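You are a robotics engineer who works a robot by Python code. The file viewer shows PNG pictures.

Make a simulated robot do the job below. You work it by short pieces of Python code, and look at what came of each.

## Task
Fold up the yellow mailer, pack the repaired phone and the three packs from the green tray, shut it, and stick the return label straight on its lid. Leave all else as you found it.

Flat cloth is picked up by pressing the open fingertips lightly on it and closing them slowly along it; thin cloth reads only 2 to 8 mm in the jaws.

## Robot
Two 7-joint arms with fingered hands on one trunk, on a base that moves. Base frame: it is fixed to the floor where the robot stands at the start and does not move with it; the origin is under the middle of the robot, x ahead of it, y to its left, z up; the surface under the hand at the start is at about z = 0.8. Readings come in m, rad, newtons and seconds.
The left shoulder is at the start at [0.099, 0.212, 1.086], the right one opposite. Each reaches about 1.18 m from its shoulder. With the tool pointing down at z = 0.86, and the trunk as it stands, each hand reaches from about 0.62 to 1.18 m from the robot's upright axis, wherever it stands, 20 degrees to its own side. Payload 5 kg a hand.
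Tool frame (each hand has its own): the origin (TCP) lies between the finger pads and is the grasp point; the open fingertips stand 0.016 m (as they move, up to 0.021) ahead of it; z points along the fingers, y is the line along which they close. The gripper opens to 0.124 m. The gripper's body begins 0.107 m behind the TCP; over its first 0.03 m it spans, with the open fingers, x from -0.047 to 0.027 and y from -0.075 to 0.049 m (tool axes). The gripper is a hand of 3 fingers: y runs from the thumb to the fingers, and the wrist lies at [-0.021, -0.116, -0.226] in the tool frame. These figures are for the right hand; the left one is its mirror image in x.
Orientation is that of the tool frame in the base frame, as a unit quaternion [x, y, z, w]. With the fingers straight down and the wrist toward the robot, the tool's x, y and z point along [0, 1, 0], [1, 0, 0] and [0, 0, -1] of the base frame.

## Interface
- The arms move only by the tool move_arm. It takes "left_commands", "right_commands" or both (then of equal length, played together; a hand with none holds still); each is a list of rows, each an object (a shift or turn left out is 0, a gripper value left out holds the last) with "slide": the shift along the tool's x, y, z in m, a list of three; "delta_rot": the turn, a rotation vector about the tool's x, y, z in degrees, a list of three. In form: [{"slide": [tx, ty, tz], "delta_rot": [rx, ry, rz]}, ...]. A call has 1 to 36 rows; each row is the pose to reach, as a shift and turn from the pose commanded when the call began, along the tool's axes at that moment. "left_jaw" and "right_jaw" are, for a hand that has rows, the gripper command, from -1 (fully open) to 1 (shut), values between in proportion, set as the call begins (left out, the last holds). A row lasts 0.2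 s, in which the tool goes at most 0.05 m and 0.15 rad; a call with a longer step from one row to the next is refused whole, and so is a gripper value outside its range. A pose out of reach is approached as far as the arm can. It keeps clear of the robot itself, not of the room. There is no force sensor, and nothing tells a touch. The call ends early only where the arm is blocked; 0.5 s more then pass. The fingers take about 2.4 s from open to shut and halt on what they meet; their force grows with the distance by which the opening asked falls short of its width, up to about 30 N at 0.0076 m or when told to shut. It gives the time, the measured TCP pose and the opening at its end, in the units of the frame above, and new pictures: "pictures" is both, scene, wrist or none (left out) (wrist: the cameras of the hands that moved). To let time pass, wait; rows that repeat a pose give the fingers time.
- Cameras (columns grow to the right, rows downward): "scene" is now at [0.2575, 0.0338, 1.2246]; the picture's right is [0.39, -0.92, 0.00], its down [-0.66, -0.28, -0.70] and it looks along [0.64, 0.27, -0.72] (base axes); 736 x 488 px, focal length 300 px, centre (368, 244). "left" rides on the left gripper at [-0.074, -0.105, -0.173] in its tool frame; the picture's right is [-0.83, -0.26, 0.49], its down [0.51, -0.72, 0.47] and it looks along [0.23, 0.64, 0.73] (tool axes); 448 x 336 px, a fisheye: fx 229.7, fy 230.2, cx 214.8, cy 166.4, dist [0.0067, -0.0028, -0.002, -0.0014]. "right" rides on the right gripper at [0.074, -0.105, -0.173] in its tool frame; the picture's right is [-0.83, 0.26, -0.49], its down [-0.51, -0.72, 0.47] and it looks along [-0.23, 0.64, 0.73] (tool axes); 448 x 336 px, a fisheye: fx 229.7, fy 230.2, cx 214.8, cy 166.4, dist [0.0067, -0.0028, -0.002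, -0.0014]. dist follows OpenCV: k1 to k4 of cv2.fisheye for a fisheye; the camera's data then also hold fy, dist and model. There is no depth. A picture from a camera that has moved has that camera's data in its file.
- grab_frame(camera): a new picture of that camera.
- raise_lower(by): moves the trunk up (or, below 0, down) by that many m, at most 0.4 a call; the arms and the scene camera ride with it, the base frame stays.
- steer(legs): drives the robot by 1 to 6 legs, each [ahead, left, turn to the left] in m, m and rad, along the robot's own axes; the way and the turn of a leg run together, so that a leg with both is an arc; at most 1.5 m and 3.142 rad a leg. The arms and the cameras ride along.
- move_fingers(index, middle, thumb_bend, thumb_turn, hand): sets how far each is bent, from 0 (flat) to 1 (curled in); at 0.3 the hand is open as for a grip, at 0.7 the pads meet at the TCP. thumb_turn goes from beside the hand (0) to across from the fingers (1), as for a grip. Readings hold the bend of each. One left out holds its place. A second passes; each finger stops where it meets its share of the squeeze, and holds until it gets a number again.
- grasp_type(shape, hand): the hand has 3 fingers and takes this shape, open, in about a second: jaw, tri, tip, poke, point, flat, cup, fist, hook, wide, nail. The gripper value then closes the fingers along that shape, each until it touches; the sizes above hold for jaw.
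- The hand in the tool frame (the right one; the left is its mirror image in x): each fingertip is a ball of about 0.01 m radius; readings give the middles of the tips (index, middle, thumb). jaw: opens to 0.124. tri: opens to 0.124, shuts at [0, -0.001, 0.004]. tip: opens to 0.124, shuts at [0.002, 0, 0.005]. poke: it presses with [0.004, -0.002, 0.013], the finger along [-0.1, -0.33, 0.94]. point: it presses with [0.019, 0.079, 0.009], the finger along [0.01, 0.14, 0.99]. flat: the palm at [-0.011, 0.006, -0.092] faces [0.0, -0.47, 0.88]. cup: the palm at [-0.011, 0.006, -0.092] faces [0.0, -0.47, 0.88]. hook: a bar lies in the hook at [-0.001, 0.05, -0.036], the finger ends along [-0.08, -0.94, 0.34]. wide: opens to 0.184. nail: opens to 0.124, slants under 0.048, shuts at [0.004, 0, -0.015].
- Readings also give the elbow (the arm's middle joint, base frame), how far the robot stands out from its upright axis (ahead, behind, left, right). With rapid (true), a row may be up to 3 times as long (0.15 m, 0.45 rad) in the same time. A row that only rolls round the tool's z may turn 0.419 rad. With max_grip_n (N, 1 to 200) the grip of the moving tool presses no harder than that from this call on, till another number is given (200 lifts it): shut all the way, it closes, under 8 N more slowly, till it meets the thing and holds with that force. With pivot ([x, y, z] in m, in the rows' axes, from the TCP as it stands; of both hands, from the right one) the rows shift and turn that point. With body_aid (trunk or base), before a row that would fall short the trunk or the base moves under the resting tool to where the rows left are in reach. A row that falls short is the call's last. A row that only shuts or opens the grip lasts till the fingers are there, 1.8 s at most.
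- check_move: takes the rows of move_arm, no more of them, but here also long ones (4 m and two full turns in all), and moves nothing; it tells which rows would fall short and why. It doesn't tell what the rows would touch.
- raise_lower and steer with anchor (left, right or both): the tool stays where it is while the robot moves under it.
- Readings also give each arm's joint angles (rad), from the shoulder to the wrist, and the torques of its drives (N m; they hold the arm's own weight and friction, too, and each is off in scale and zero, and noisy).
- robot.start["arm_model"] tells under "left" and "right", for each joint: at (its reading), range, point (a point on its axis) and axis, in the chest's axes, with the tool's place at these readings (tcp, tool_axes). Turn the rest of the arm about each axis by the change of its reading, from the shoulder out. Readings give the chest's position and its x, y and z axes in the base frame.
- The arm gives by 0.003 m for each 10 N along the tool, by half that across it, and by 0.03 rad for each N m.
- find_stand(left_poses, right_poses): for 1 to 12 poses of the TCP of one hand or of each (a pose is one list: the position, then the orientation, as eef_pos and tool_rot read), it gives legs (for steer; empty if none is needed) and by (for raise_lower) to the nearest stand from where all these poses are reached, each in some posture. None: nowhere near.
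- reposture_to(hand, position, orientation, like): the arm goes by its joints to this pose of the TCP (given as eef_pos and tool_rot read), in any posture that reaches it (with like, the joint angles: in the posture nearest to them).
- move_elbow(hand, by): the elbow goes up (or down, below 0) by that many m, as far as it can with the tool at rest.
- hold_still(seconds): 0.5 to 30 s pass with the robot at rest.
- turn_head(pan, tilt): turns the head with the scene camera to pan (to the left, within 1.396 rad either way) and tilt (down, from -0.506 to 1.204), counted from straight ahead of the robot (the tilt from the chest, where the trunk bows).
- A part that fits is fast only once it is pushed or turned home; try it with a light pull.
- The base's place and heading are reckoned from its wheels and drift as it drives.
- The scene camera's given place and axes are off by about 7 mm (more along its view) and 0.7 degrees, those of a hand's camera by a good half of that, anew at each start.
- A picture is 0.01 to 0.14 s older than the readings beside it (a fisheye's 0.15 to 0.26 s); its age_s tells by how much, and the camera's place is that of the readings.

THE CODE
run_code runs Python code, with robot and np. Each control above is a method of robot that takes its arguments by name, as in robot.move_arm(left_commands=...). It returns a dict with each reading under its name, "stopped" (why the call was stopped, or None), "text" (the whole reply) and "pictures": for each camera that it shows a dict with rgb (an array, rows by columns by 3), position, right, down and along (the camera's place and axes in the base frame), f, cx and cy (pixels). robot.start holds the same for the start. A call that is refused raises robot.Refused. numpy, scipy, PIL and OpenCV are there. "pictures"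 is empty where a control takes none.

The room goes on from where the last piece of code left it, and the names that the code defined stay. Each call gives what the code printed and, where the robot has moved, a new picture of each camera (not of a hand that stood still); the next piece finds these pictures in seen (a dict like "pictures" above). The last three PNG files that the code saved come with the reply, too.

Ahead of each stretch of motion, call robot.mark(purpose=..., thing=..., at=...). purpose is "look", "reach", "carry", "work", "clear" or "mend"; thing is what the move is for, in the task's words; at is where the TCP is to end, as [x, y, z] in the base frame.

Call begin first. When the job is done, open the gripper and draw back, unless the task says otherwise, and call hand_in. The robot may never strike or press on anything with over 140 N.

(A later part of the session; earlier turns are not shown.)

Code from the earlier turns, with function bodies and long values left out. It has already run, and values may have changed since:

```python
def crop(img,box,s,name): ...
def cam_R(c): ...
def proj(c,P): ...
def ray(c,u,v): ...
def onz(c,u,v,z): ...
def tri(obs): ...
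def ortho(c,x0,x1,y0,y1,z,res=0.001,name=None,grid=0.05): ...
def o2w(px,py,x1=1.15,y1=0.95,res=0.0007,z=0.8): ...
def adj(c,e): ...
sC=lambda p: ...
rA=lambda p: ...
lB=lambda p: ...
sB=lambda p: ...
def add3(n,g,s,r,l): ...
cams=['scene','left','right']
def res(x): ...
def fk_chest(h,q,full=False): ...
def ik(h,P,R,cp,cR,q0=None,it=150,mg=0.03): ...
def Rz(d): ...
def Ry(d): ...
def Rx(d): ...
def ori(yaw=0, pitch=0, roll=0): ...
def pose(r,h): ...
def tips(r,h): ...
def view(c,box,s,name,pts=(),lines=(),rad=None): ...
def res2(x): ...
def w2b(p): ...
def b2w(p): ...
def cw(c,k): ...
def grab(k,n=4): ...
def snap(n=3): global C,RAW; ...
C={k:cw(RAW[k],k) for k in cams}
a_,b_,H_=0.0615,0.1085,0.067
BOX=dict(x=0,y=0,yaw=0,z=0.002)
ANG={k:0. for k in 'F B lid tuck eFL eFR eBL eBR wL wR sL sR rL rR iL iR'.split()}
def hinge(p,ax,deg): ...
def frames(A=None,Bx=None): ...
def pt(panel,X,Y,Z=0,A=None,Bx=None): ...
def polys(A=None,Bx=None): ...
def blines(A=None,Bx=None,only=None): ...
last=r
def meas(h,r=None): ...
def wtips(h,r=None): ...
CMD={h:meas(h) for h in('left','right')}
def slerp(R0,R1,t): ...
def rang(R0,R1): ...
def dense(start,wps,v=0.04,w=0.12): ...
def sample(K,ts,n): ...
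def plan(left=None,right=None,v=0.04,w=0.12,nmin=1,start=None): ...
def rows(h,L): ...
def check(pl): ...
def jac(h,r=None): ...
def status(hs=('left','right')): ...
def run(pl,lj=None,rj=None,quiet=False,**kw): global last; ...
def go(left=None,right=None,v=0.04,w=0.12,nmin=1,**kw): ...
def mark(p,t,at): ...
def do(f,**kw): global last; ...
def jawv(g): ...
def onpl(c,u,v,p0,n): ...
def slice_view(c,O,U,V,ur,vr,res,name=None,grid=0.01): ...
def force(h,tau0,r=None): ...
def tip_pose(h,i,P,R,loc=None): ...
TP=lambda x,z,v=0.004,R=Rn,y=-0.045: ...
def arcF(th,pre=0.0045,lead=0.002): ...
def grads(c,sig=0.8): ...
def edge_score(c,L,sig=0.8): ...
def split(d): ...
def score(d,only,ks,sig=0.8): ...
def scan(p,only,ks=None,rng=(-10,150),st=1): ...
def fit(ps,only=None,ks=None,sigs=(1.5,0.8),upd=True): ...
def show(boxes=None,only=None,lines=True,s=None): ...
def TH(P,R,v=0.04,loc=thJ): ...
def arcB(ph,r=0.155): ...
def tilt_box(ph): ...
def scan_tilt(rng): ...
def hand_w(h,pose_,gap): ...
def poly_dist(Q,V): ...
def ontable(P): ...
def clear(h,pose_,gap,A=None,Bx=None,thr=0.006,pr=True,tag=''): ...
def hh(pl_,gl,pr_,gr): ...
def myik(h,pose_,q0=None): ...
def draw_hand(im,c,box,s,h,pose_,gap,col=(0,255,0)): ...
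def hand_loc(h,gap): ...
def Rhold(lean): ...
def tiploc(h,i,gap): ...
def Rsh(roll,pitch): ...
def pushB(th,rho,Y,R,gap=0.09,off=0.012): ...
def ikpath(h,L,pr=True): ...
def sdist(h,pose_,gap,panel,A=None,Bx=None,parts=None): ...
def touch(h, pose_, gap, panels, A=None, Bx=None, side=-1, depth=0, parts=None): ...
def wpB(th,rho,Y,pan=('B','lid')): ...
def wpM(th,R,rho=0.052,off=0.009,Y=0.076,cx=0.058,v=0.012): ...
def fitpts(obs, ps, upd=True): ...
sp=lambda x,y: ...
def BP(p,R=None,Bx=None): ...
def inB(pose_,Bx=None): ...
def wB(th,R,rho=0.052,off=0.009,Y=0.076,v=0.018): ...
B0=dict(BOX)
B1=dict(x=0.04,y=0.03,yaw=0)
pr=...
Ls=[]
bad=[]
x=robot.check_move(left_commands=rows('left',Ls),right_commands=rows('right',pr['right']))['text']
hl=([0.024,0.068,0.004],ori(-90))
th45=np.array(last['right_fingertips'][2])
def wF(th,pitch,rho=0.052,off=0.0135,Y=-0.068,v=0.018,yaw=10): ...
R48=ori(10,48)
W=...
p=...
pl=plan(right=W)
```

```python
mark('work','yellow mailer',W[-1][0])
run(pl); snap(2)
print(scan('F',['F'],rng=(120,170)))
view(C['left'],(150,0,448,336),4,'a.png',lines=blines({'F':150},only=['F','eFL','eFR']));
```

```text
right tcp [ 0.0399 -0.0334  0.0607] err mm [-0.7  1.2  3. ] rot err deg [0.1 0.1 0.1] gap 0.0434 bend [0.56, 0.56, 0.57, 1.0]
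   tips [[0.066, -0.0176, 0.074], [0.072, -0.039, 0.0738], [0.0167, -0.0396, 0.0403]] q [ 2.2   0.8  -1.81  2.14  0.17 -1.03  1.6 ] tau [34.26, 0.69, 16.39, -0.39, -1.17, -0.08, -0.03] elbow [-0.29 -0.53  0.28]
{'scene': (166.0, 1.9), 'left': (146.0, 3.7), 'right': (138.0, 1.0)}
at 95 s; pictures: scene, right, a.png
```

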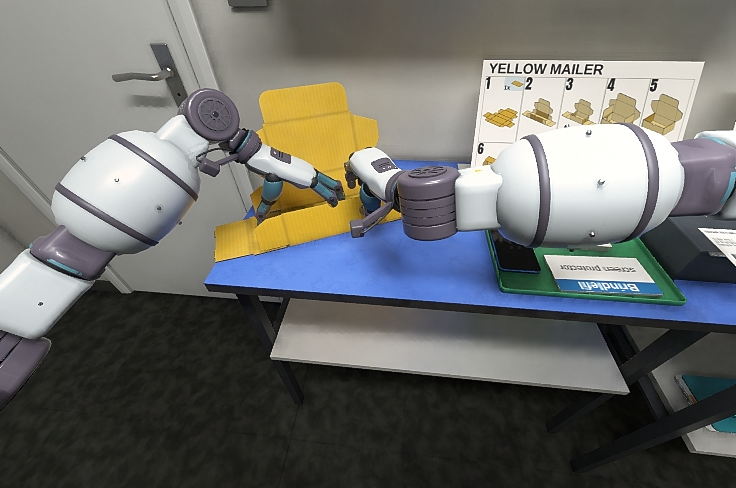

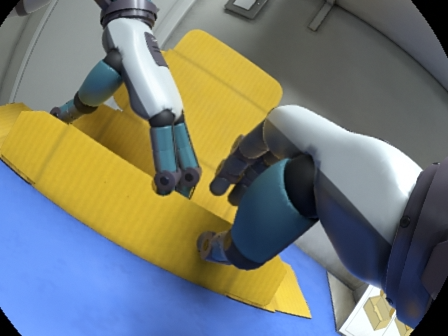

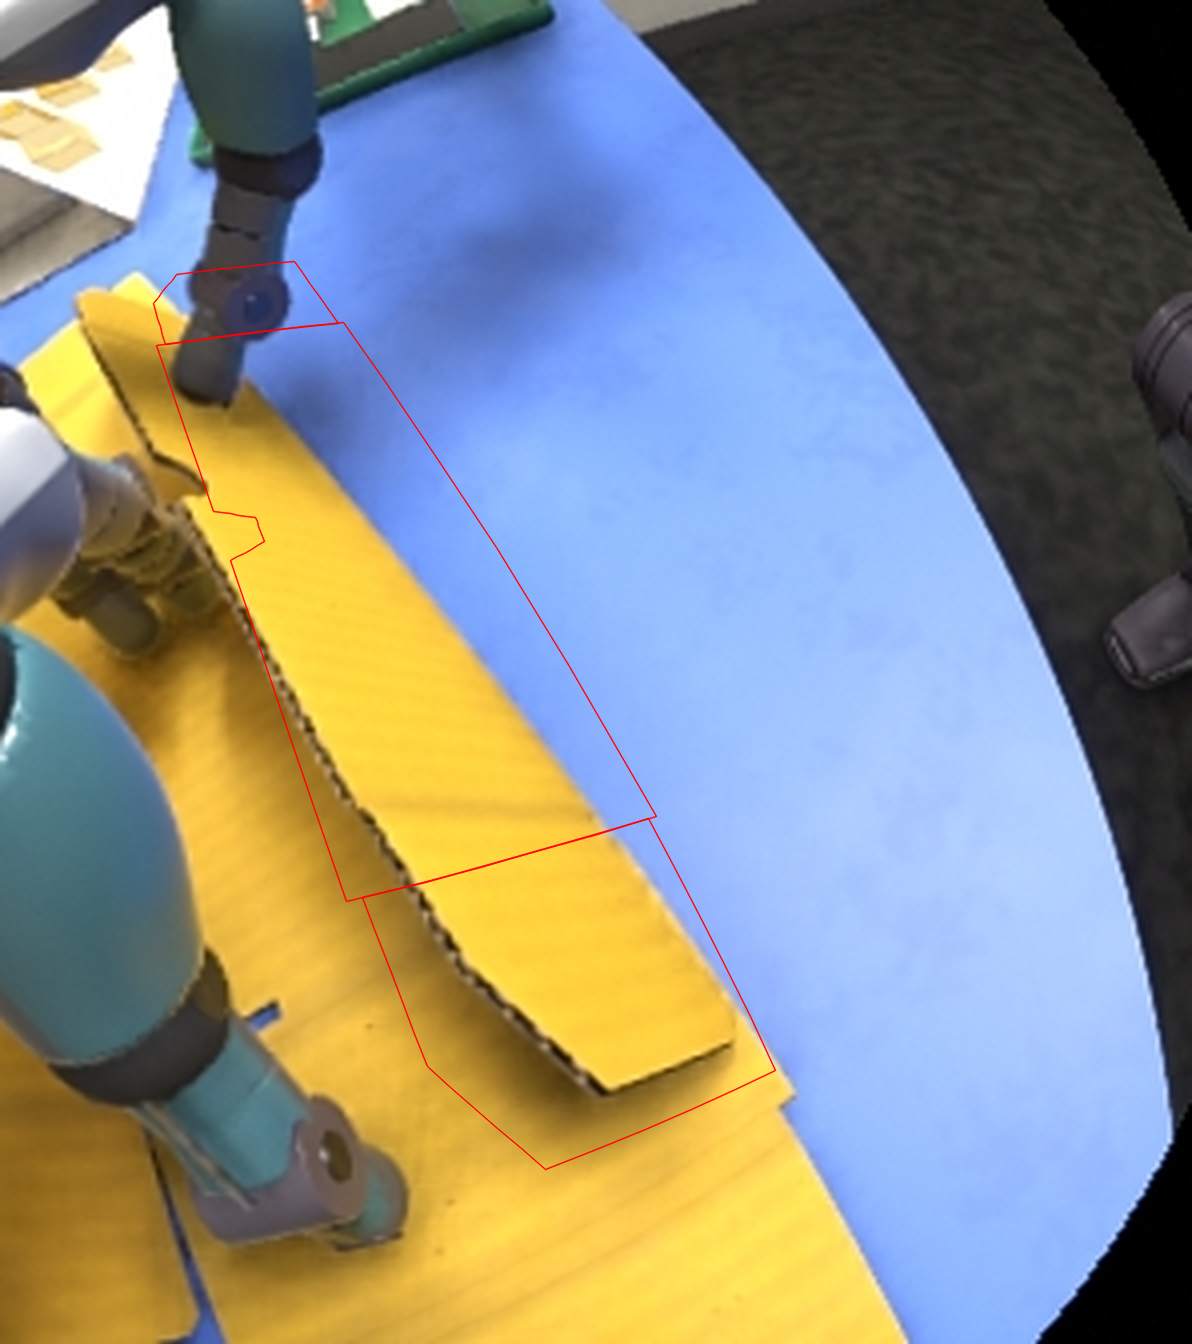

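```python
l4=lambda x,y:(150+x/4,y/4)
ANG.update(F=130)
print(fitpts([('left','sL',-a_,.176,*l4(793,1097)),('left','F',-a_-H_,.105,*l4(365,808)),('left','F',-a_,.105,*l4(595,815)),('left','F',-a_-H_,.01,*l4(180,500)),('left','iR',-.056,-.249,*l4(137,272)),('right','iR',-.056,-.249,311,317),('scene','iL',-.056,.249,214.5,261.5),('scene','lid',.2465,.096,264,126),('scene','lid',.2465,-.096,349,113)],['x','y','yaw','B','F']))
print(fit(['x','y','yaw','B','F'])); show({'scene':(150,40,500,320)}); status()
print([inB((t,np.eye(3)))[0] for h in('left','right') for t in wtips(h)]); clear('left',meas('left'),0.15,thr=0.01)
```

```text
({'x': 0.0506, 'y': 0.0339, 'yaw': 14.9868, 'B': 61.3116, 'F': 119.8444}, np.float64(2.0))
{'x': 0.0491, 'y': 0.0331, 'yaw': 14.7209, 'B': 64.1483, 'F': 121.3295}
left tcp [0.0431 0.0972 0.0094] err mm [1.6 0.  5.4] rot err deg [-0.9 -0.1  0.5] gap 0.149 bend [0.25, 0.25, 0.0, 1.0]
   tips [[0.0468, 0.0136, 0.0151], [0.0696, 0.0159, 0.0139], [0.031, 0.1825, 0.0135]] q [ 1.64  0.6  -0.81  1.56  1.51 -1.44 -0.7 ] tau [28.47, 6.29, 13.15, 10.16, 0.78, -0.35, 0.3] elbow [-0.3   0.46  0.09]
right tcp [ 0.0399 -0.0334  0.0607] err mm [-0.7  1.2  3. ] rot err deg [0.1 0.1 0.1] gap 0.0434 bend [0.56, 0.56, 0.57, 1.0]
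   tips [[0.066, -0.0176, 0.074], [0.072, -0.039, 0.0738], [0.0167, -0.0396, 0.0403]] q [ 2.2   0.8  -1.81  2.14  0.17 -1.03  1.6 ] tau [34.26, 0.69, 16.39, -0.39, -1.17, -0.08, -0.03] elbow [-0.29 -0.53  0.28]
[array([-0.0071, -0.0183,  0.0151]), array([ 0.0155, -0.0218,  0.0139]), array([0.0204, 0.1491, 0.0135]), array([ 0.0034, -0.0533,  0.074 ]), array([ 0.0038, -0.0756,  0.0738]), array([-0.0498, -0.062 ,  0.0403])]
 left ['md3-base(in) 3', 'th3-sL(in) -1', 'th3-table 2']
at 95 s; pictures: a.png, b.png, c.png
```

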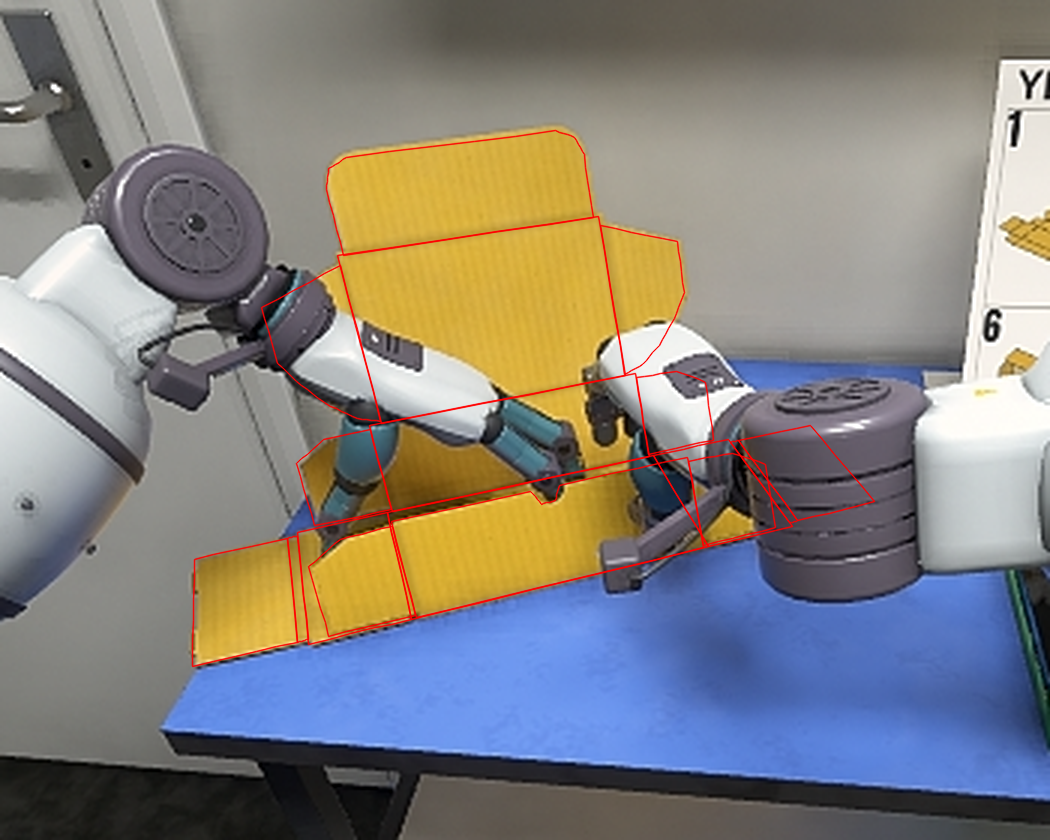

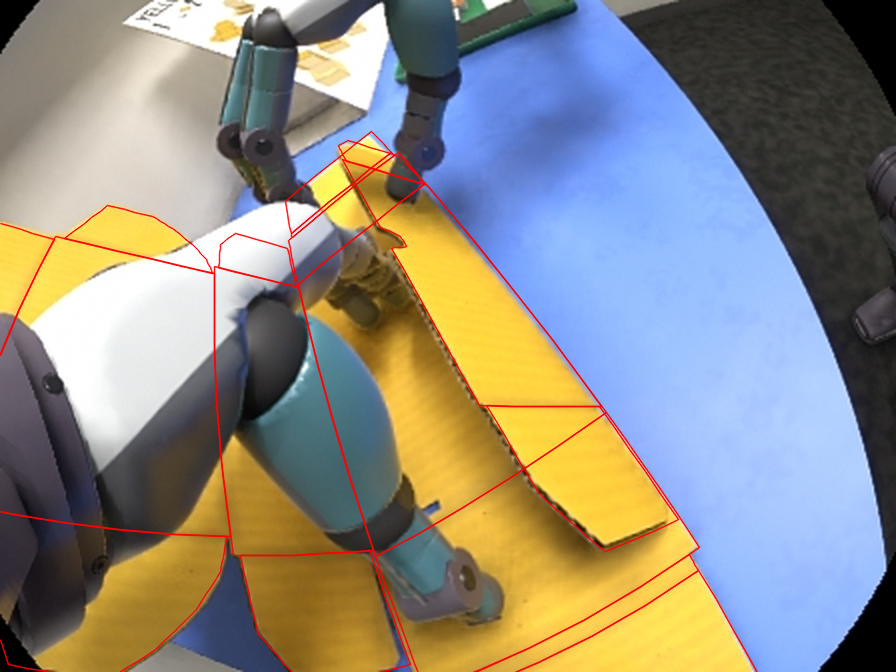

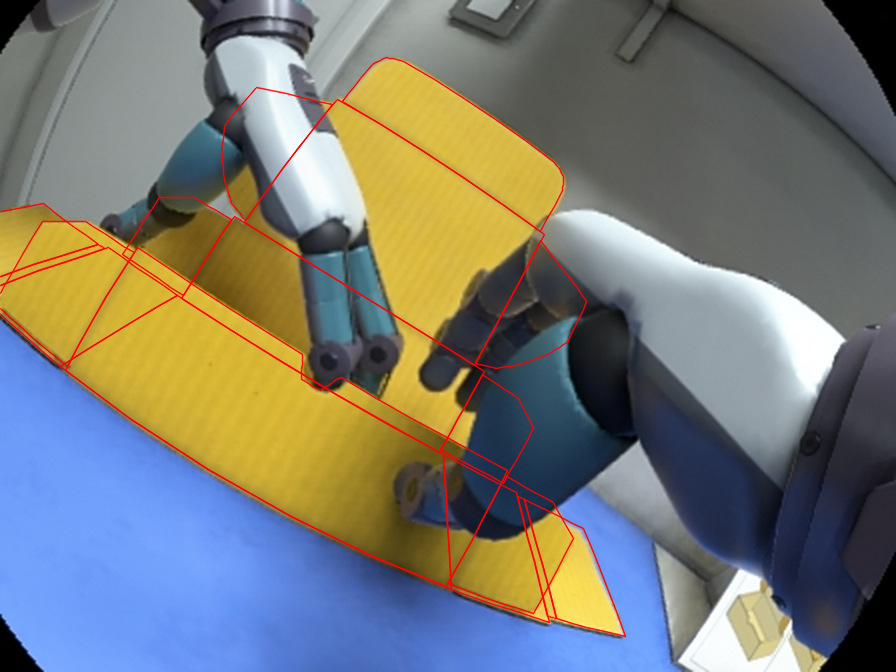

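```python
thW=np.array([0.0002,-0.0856,-0.0055])
P_,R_=CMD['left']; piv=P_+R_@thW
def LW(yaw,pitch,dz=0): R=ori(yaw,pitch); return (piv+[0,0,dz]-R@thW,R)
y0=-90+7.4
mark('mend','yellow mailer',LW(y0-4,-2.5)[0])
go(right=[wF(100,40,.045),wF(75,44,.048),wF(55,46,.05,off=0.02)],left=[LW(y0,0.5,.001),LW(y0+3,1.5,.002),LW(y0+10,1.5,.002)],w=0.05)
go(left=[LW(y0+10,-2.5,.001)],w=0.03)
snap(2); ANG['F']=scan('F',['F','eFL'],['left'],rng=(45,90))['left'][0]; print(fit(['x','y','yaw','B','F']))
rb=inB(CMD['right']); B0=dict(BOX); Rs=[];Ls=[]
for f in np.linspace(0,1,9)[1:]:
    d=-14*f*f*(3-2*f); Ls.append(LW(y0+10+d,-2.5,.001)); c_=Rz(d)@(np.array([B0['x'],B0['y'],0])-piv)+piv
    Bx=dict(x=c_[0],y=c_[1],yaw=B0['yaw']+d); Rs.append(BP(rb[0]+[-0.004*f,0,0],ori(10+10*f,46),Bx))
check({'left':Ls,'right':Rs})
run({'left':Ls,'right':Rs})
snap(2); best=max((score(dict(x=(c_:=Rz(d)@(np.array([B0['x'],B0['y'],0])-piv)+piv)[0],y=c_[1],yaw=B0['yaw']+d),None,cams,1.5),d,c_[0],c_[1]) for d in np.arange(-16,1,.5)); print(best)
BOX.update(x=best[2],y=best[3],yaw=B0['yaw']+best[1]); print(fit(['x','y','yaw','B','F'])); show({'scene':(150,40,500,320)})
```

```text
left tcp [0.0558 0.1007 0.0097] err mm [-0.1  0.5  1.5] rot err deg [0.  0.3 0.1] gap 0.1491 bend [0.25, 0.25, 0.0, 1.0]
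   tips [[0.0734, 0.0189, 0.016], [0.0961, 0.0247, 0.0154], [0.0302, 0.1819, 0.0122]] q [ 1.63  0.61 -0.8   1.58  1.44 -1.38 -0.55] tau [30.53, 8.77, 17.69, 11.33, 0.91, 1.0, 0.41] elbow [-0.3   0.46  0.08]
right tcp [-0.0156 -0.0506  0.0589] err mm [1.4 0.7 0.4] rot err deg [ 0.2  0.1 -0.2] gap 0.0466 bend [0.56, 0.56, 0.54, 1.0]
   tips [[0.0048, -0.0332, 0.0785], [0.0135, -0.0536, 0.0781], [-0.0354, -0.0594, 0.0321]] q [ 2.03  0.96 -1.77  2.28 -0.29 -0.94  1.72] tau [33.37, 2.75, 16.16, 4.45, -1.22, -0.21, 0.03] elbow [-0.34 -0.59  0.23]
left tcp [0.0566 0.1003 0.0098] err mm [ 0.7 -0.3  8.5] rot err deg [-1.9 -0.9 -0. ] gap 0.1499 bend [0.25, 0.25, 0.0, 1.0]
   tips [[0.074, 0.0184, 0.0135], [0.096, 0.0236, 0.0138], [0.03, 0.1804, 0.0157]] q [ 1.64  0.6  -0.82  1.58  1.42 -1.4  -0.54] tau [23.9, 5.87, 9.43, 6.93, -0.4, -0.28, 0.23] elbow [-0.3   0.46  0.09]
{'x': 0.0518, 'y': 0.0286, 'yaw': 16.7005, 'B': 63.8758, 'F': 71.1514}
every row is in reach
left fingertips at the last pose, as now bent (base frame): [[0.673, 0.555, 0.802], [0.694, 0.564, 0.802], [0.603, 0.708, 0.81]]
right fingertips at the last pose, as now bent (base frame): [[0.604, 0.495, 0.878], [0.62, 0.479, 0.878], [0.577, 0.456, 0.832]]
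left tcp [0.0393 0.094  0.0082] err mm [ 3.9 -2.9  6.9] rot err deg [-2.3 -0.7  0.6] gap 0.15 bend [0.25, 0.24, 0.0, 1.0]
   tips [[0.0374, 0.0102, 0.0123], [0.0599, 0.0097, 0.0124], [0.0324, 0.1785, 0.0136]] q [ 1.65  0.58 -0.82  1.55  1.52 -1.48 -0.76] tau [23.53, 7.57, 7.86, 8.36, -0.11, -2.2, 0.11] elbow [-0.29  0.45  0.09]
right tcp [-0.0753 -0.0344  0.0604] err mm [ 0.8 -1.3  1.9] rot err deg [ 0.3 -0.4 -0.4] gap 0.0466 bend [0.56, 0.56, 0.54, 1.0]
   tips [[-0.0544, -0.0178, 0.0803], [-0.0465, -0.0386, 0.0799], [-0.0951, -0.0423, 0.0334]] q [ 2.    0.93 -1.8   2.41 -0.32 -1.14  1.7 ] tau [30.1, 3.28, 15.37, 5.35, -1.61, -0.08, 0.11] elbow [-0.34 -0.58  0.22]
(np.float64(957.220155826374), np.float64(0.0), np.float64(0.0518), np.float64(0.028600000000000014))
{'x': 0.0447, 'y': 0.0256, 'yaw': 21.1132, 'B': 64.8085, 'F': 56.5825}
at 100 s; pictures: scene, right, left, a.png, b.png, c.png
```

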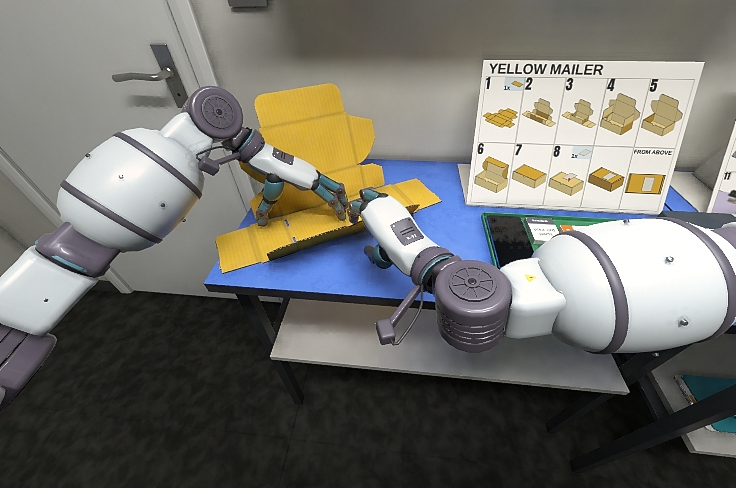

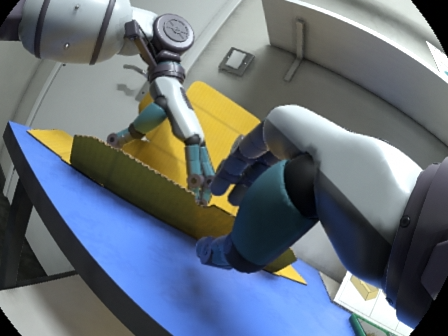

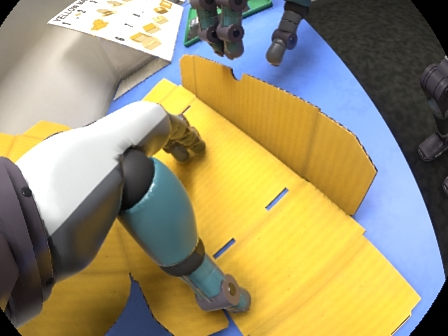

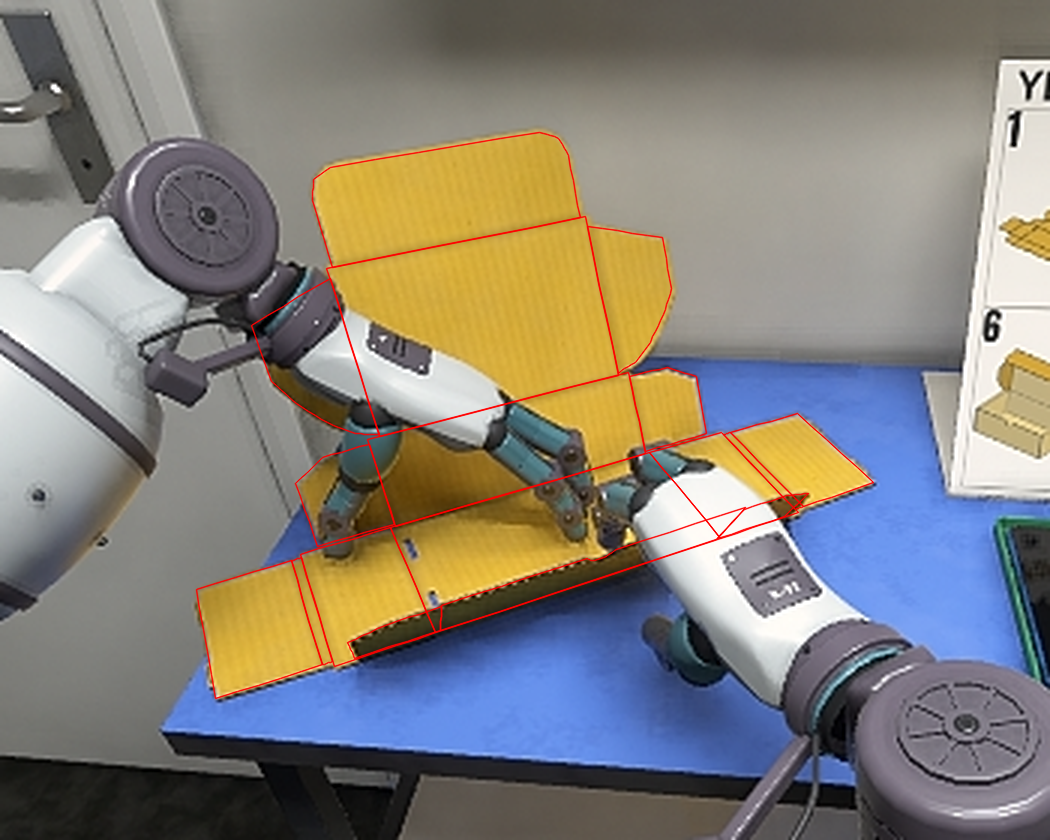

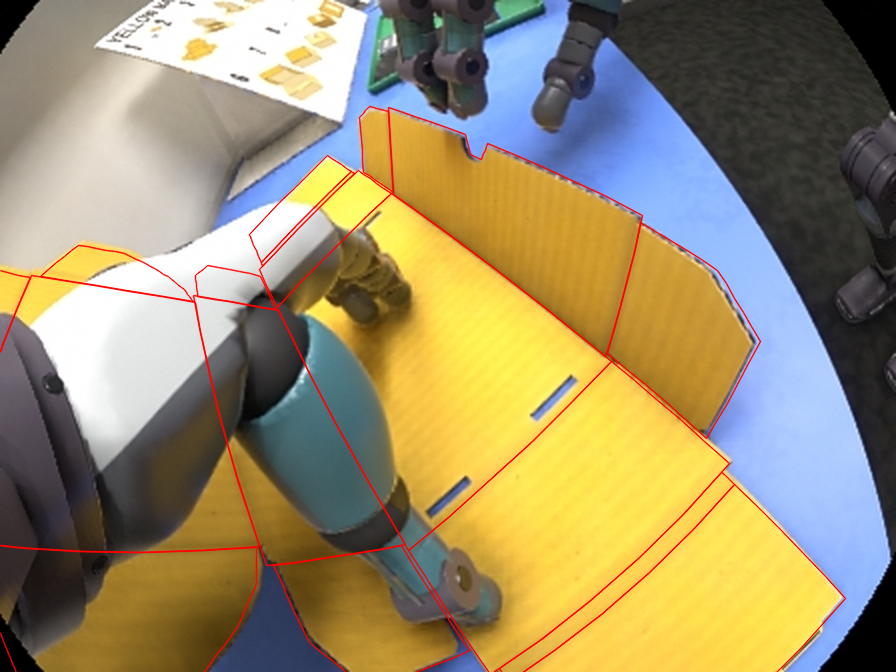

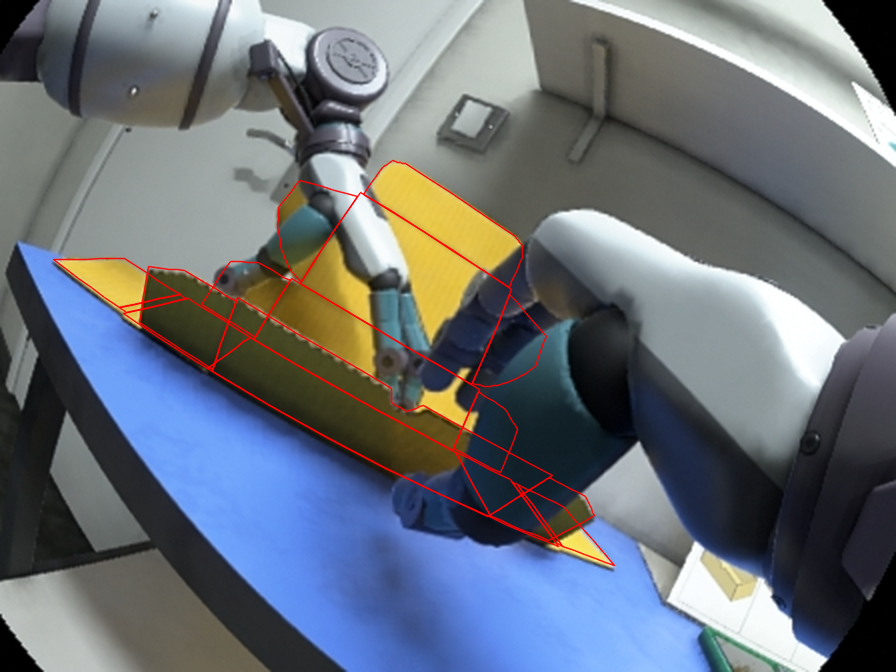

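```python
Fa=ANG['F']; t=np.radians(Fa); Rg=ori(0,90-Fa)
def onF(rho,Y): return np.array([-a_-rho*np.cos(t)-0.0015*np.sin(t),Y,0.003+rho*np.sin(t)-0.0015*np.cos(t)])
hl=([0.026,0.068,0.003],ori(-90,-1.2)); hup=([0.022,0.068,0.028],ori(-90,-1.2))
pl=plan(right=[(*BP(onF(0.095,-0.075),Rg),0.03),(*BP(onF(0.05,-0.075),Rg),0.015)],left=[(CMD['left'][0]+[0,0,0.022],None,0.008),(*BP(*hup),0.015)])
for i in range(len(pl['right'])): print(i,clear('right',pl['right'][i],0.045,pr=False),clear('left',pl['left'][i],0.15,pr=False),hh(pl['left'][i],.15,pl['right'][i],.045))
check(pl)
```

```text
0 [] ['ix3-base(in) -3', 'th3-sL(in) 3', 'ix3-table -0'] ('ix2', 'ix3', 0.081)
1 [] ['ix3-base(in) 4'] ('ix2', 'ix3', 0.085)
2 [] [] ('ix2', 'ix3', 0.086)
3 [] [] ('ix3', 'ix3', 0.08)
4 [] [] ('ix3', 'ix3', 0.076)
5 [] [] ('ix3', 'ix3', 0.073)
every row is in reach
left fingertips at the last pose, as now bent (base frame): [[0.7, 0.57, 0.83], [0.718, 0.585, 0.83], [0.587, 0.696, 0.835]]
right fingertips at the last pose, as now bent (base frame): [[0.683, 0.482, 0.857], [0.699, 0.466, 0.857], [0.648, 0.437, 0.823]]
at 100 s; pictures: scene
```

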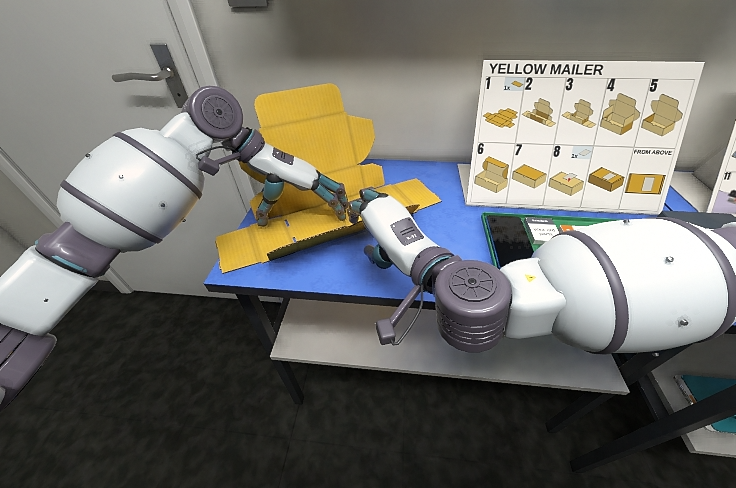

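```python
B0=dict(BOX); B1=dict(x=0.035,y=0.035,yaw=-4)
Rs=[];Ls=[]
for f in np.linspace(0,1,10)[1:]:
    s=f*f*(3-2*f); Bx={k:B0[k]+s*(B1[k]-B0[k]) for k in B1}
    Rs.append(BP(onF(0.05,-0.075),Rg,Bx)); Ls.append(BP(hup[0],ori(-90+10*s,-1.2),Bx))
x=robot.check_move(left_commands=rows('left',pl['left']+Ls),right_commands=rows('right',pl['right']+Rs))['text']; print(x)
if 'every row' in x:
    mark('mend','yellow mailer',Rs[-1][0])
    run(pl,quiet=True)
    run({'right':[CMD['right']]},rj=1,max_grip_n=10)
    run({'left':Ls,'right':Rs})
    BOX.update(B1); snap(2); print(fit(['x','y','yaw','B','F'],sigs=(3,1.5,0.8))); show({'scene':(150,40,500,320)})
```

```text
every row is in reach
left fingertips at the last pose, as now bent (base frame): [[0.699, 0.571, 0.83], [0.72, 0.581, 0.83], [0.622, 0.722, 0.835]]
right fingertips at the last pose, as now bent (base frame): [[0.632, 0.494, 0.857], [0.639, 0.473, 0.857], [0.581, 0.468, 0.822]]
right tcp [-0.0113 -0.0768  0.0453] err mm [1.2 0.1 1.4] rot err deg [ 0.  -0.1  0.1] gap 0.0033 bend [0.71, 0.71, 0.67, 1.0]
   tips [[-0.0084, -0.0674, 0.0464], [0.0011, -0.0887, 0.0449], [-0.0199, -0.08, 0.0355]] q [ 2.14  0.96 -1.8   2.26  0.07 -0.94  1.56] tau [32.63, 2.11, 17.34, 2.24, -1.3, -0.05, 0.03] elbow [-0.34 -0.59  0.26]
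left tcp [0.0624 0.0999 0.0283] err mm [ 0.7 -1.4  0.3] rot err deg [-0.3  0.1 -0.1] gap 0.1493 bend [0.25, 0.25, 0.0, 1.0]
   tips [[0.0632, 0.0161, 0.0314], [0.0867, 0.017, 0.0299], [0.0527, 0.1841, 0.0348]] q [ 1.7   0.56 -0.82  1.48  1.52 -1.5  -0.74] tau [33.83, 5.73, 17.43, 11.1, 0.96, 0.82, 0.4] elbow [-0.28  0.44  0.11]
right tcp [-0.0606 -0.0324  0.043 ] err mm [-0.3  1.2 -0.9] rot err deg [ 0.2 -0.2  0.1] gap 0.002 bend [0.71, 0.71, 0.67, 1.0]
   tips [[-0.0531, -0.0247, 0.0432], [-0.0548, -0.0491, 0.0412], [-0.0697, -0.0316, 0.0332]] q [ 2.06  0.65 -1.75  2.34  0.1  -1.74  1.75] tau [35.39, 2.2, 15.41, 2.69, -1.55, -0.35, 0.07] elbow [-0.25 -0.48  0.22]
{'x': 0.0372, 'y': 0.0295, 'yaw': -5.9427, 'B': 65.1912, 'F': 51.8202}
at 107 s; pictures: scene, right, left, a.png, b.png, c.png
```

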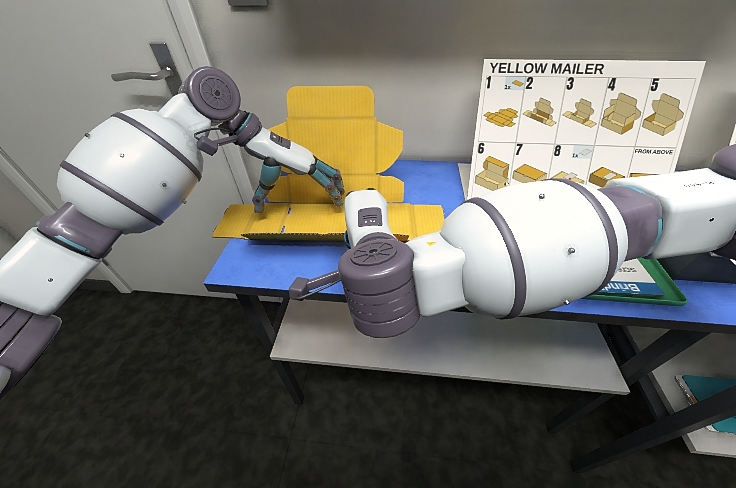

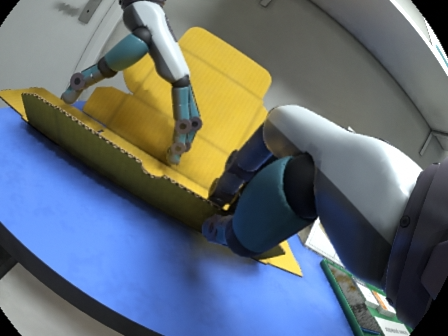

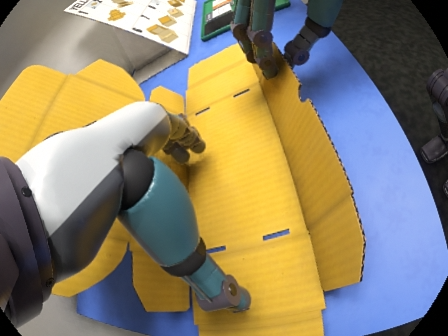

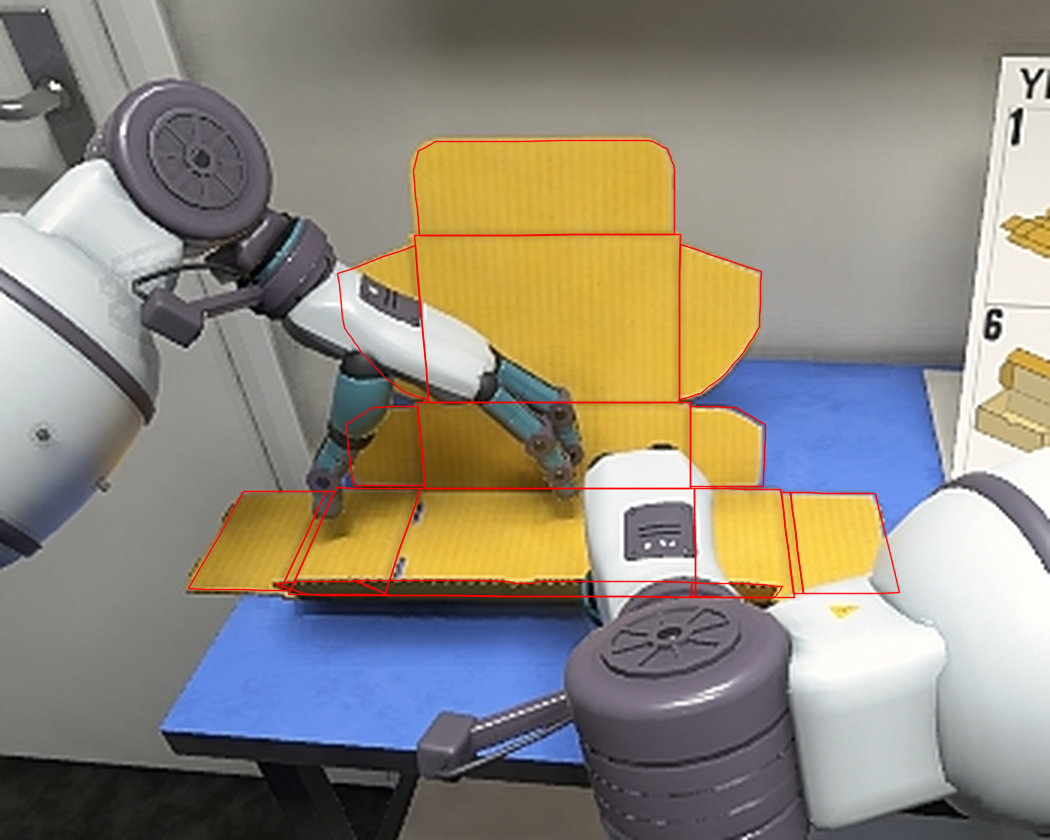

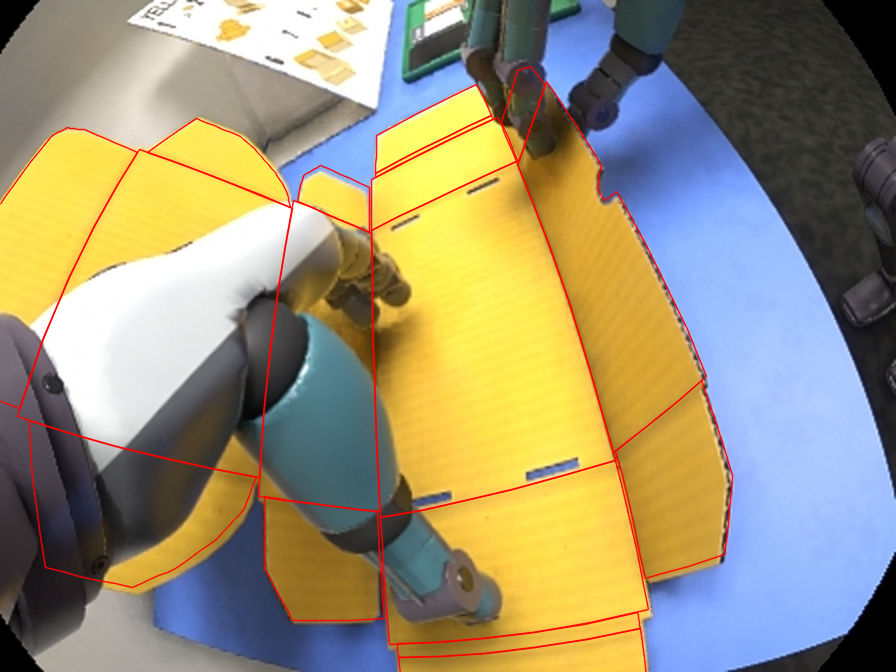

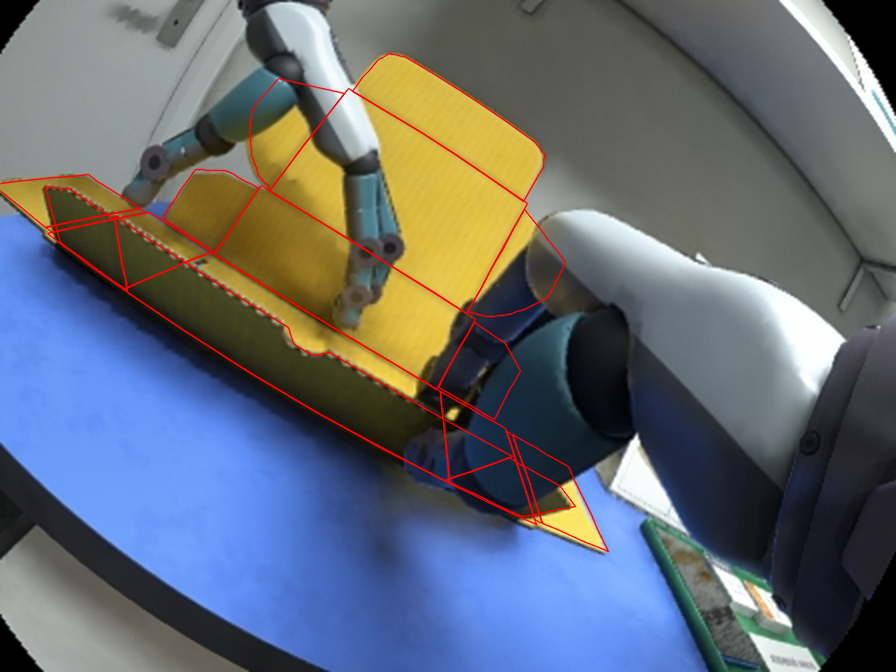

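```python
hl=([0.02,0.062,0.0015],ori(-86,-1.5))
mark('work','yellow mailer',wF(152,33)[0])
go(left=[(*BP([0.02,0.062,0.018],hl[1]),0.012),(*BP(*hl),0.005)])
go(right=[wF(55,40,Y=-0.066,v=0.008,yaw=5)],nmin=5,rj=jawv(0.045),max_grip_n=200,quiet=True)
snap(2); print(fit(['x','y','yaw','B','F']))
W=[wF(70,44,Y=-.066),wF(90,44,Y=-.066),wF(110,40,Y=-.066),wF(125,37,Y=-.066)]
go(right=W)
snap(2); ANG['F']=122; print(fit(['x','y','yaw','B','F'])); show({'scene':(150,40,500,320)})
```

```text
left tcp [0.0637 0.0879 0.0094] err mm [ 0.2 -1.2  7.9] rot err deg [-2.  -0.3  0.2] gap 0.15 bend [0.25, 0.25, 0.0, 1.0]
   tips [[0.0534, 0.0048, 0.0144], [0.0768, 0.0022, 0.014], [0.0653, 0.1727, 0.0138]] q [ 1.69  0.52 -0.82  1.42  1.56 -1.52 -0.9 ] tau [26.98, 3.85, 9.5, 9.39, -0.59, -0.04, 0.34] elbow [-0.27  0.42  0.1 ]
{'x': 0.0385, 'y': 0.0314, 'yaw': -6.44, 'B': 65.0967, 'F': 56.8819}
right tcp [ 0.0138 -0.0282  0.0764] err mm [-0.1  0.2  0.7] rot err deg [ 0.   0.2 -0.2] gap 0.0441 bend [0.56, 0.55, 0.56, 1.0]
   tips [[0.042, -0.0188, 0.0913], [0.0429, -0.0425, 0.0913], [-0.0121, -0.0293, 0.0516]] q [ 2.15  0.7  -1.76  2.22  0.1  -1.45  1.7 ] tau [37.55, 2.81, 17.63, 0.25, -2.33, -0.24, 0.03] elbow [-0.26 -0.5   0.26]
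{'x': 0.0393, 'y': 0.0306, 'yaw': -5.2425, 'B': 64.4476, 'F': 119.4405}
at 111 s; pictures: scene, right, left, a.png, b.png, c.png
```

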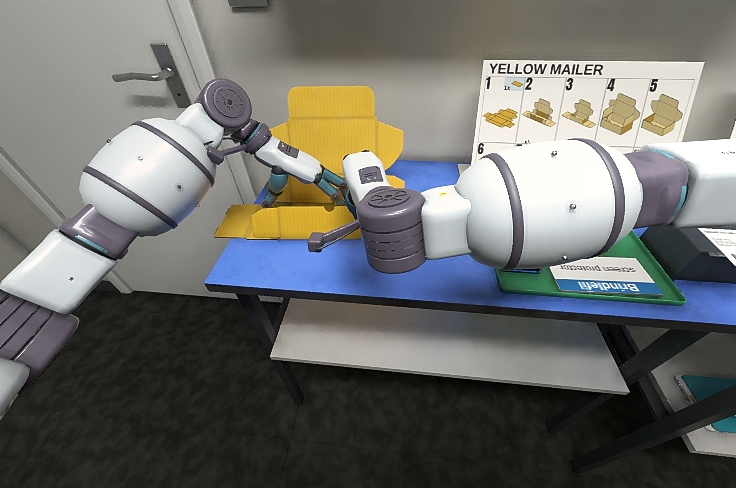

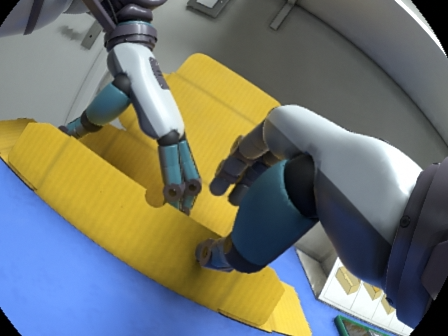

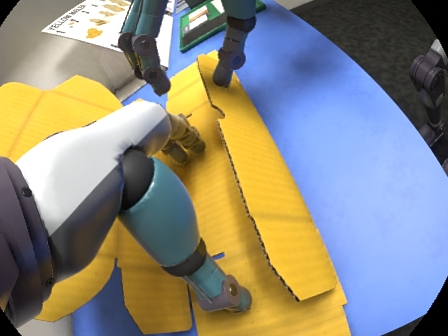

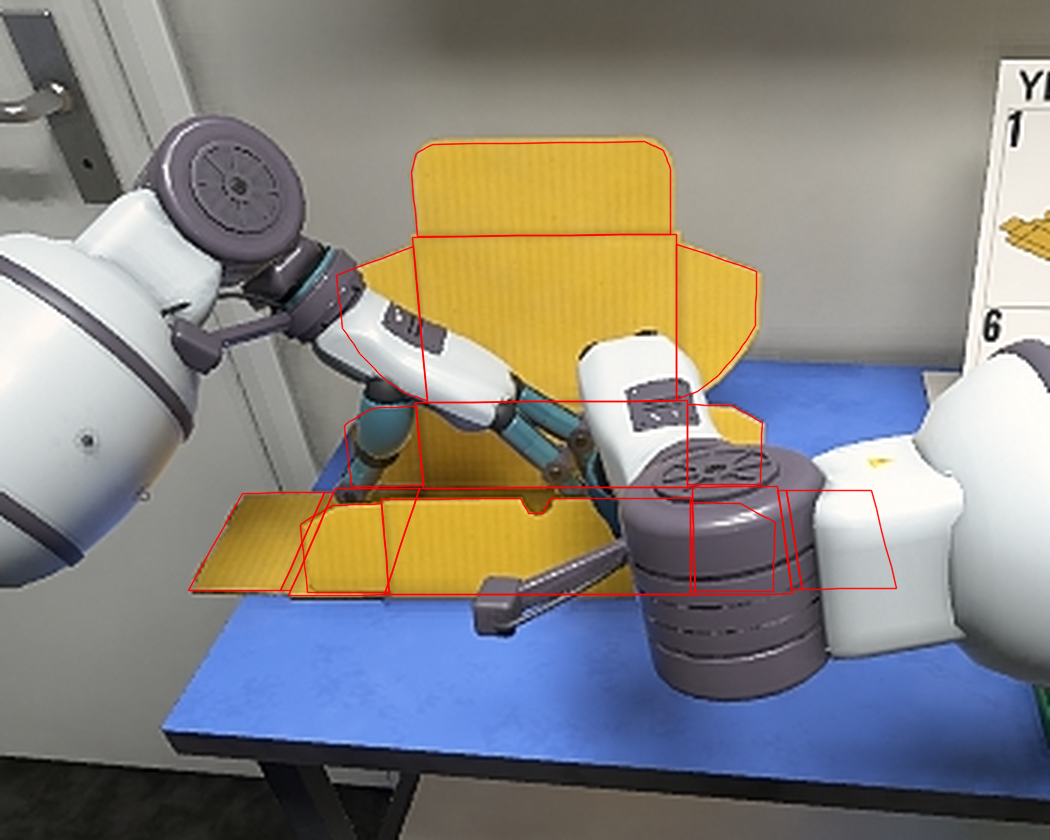

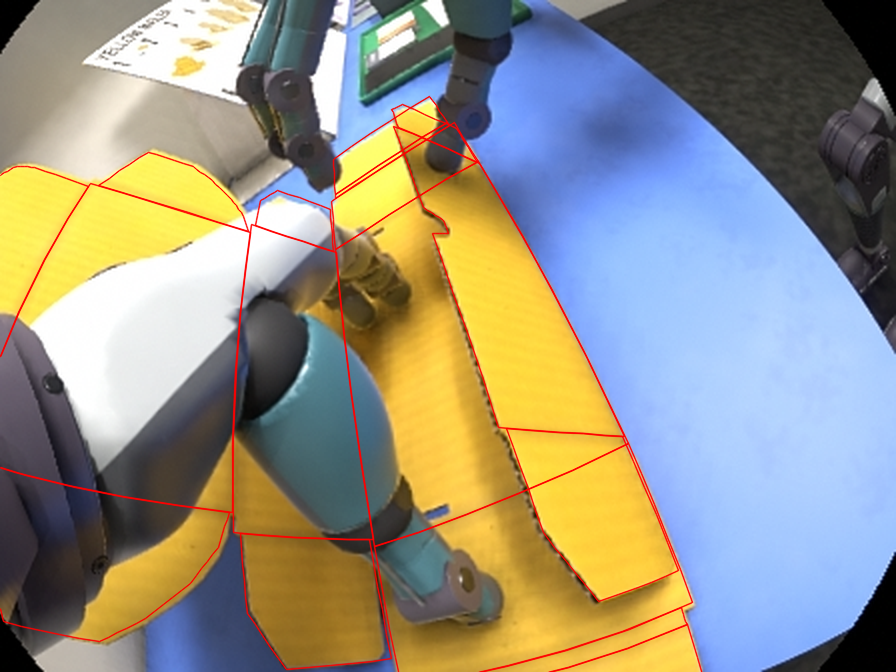

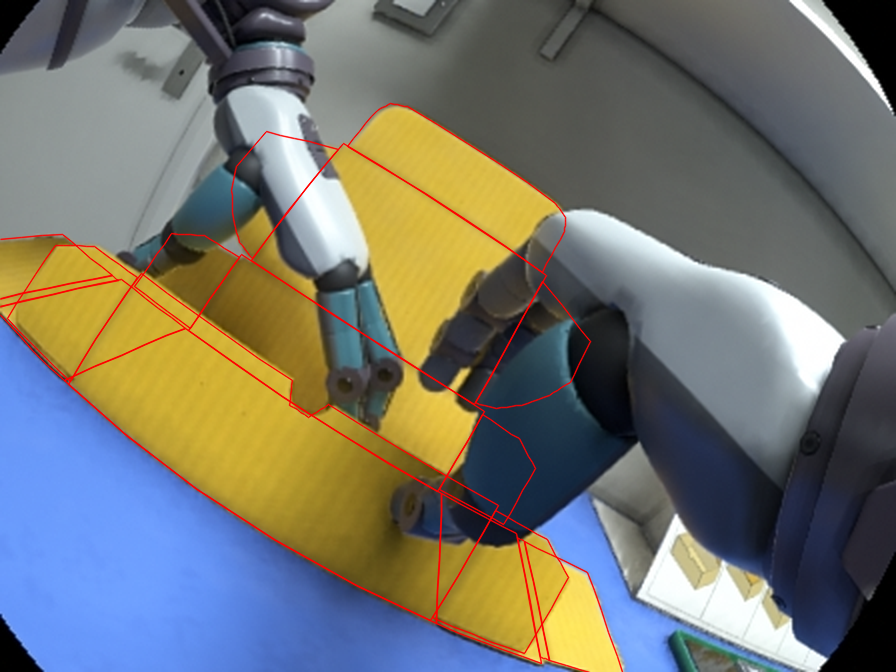

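```python
go(right=[wF(140,34,.051,Y=-.066,v=0.01),wF(150,32,.051,Y=-.066,v=0.007),wF(160,31,.051,Y=-.066,v=0.005)])
snap(2); ANG['F']=150; print(scan('F',['F'],['left','right'],rng=(130,170))); print(fit(['x','y','yaw','F','eFL'],ks=['left','right','scene']))
view(C['left'],(150,0,448,336),3,'a.png',lines=blines(only=['F','eFL','eFR','sL']));
```

```text
right tcp [ 0.0379 -0.0299  0.0633] err mm [-4.6  1.8 10.6] rot err deg [ 0.1  0.7 -0.2] gap 0.0452 bend [0.56, 0.55, 0.55, 1.0]
   tips [[0.0674, -0.0198, 0.0748], [0.0688, -0.0435, 0.0748], [0.0117, -0.0329, 0.0442]] q [ 2.16  0.7  -1.73  2.13  0.25 -1.33  1.63] tau [31.05, 3.71, 10.82, -6.39, -0.63, -0.78, -0.3] elbow [-0.26 -0.5   0.26]
{'left': (149.0, 2.0), 'right': (132.0, 25.5)}
{'x': 0.0427, 'y': 0.0285, 'yaw': -3.7832, 'F': 141.3, 'eFL': -1.1554}
at 113 s; pictures: scene, right, a.png
```

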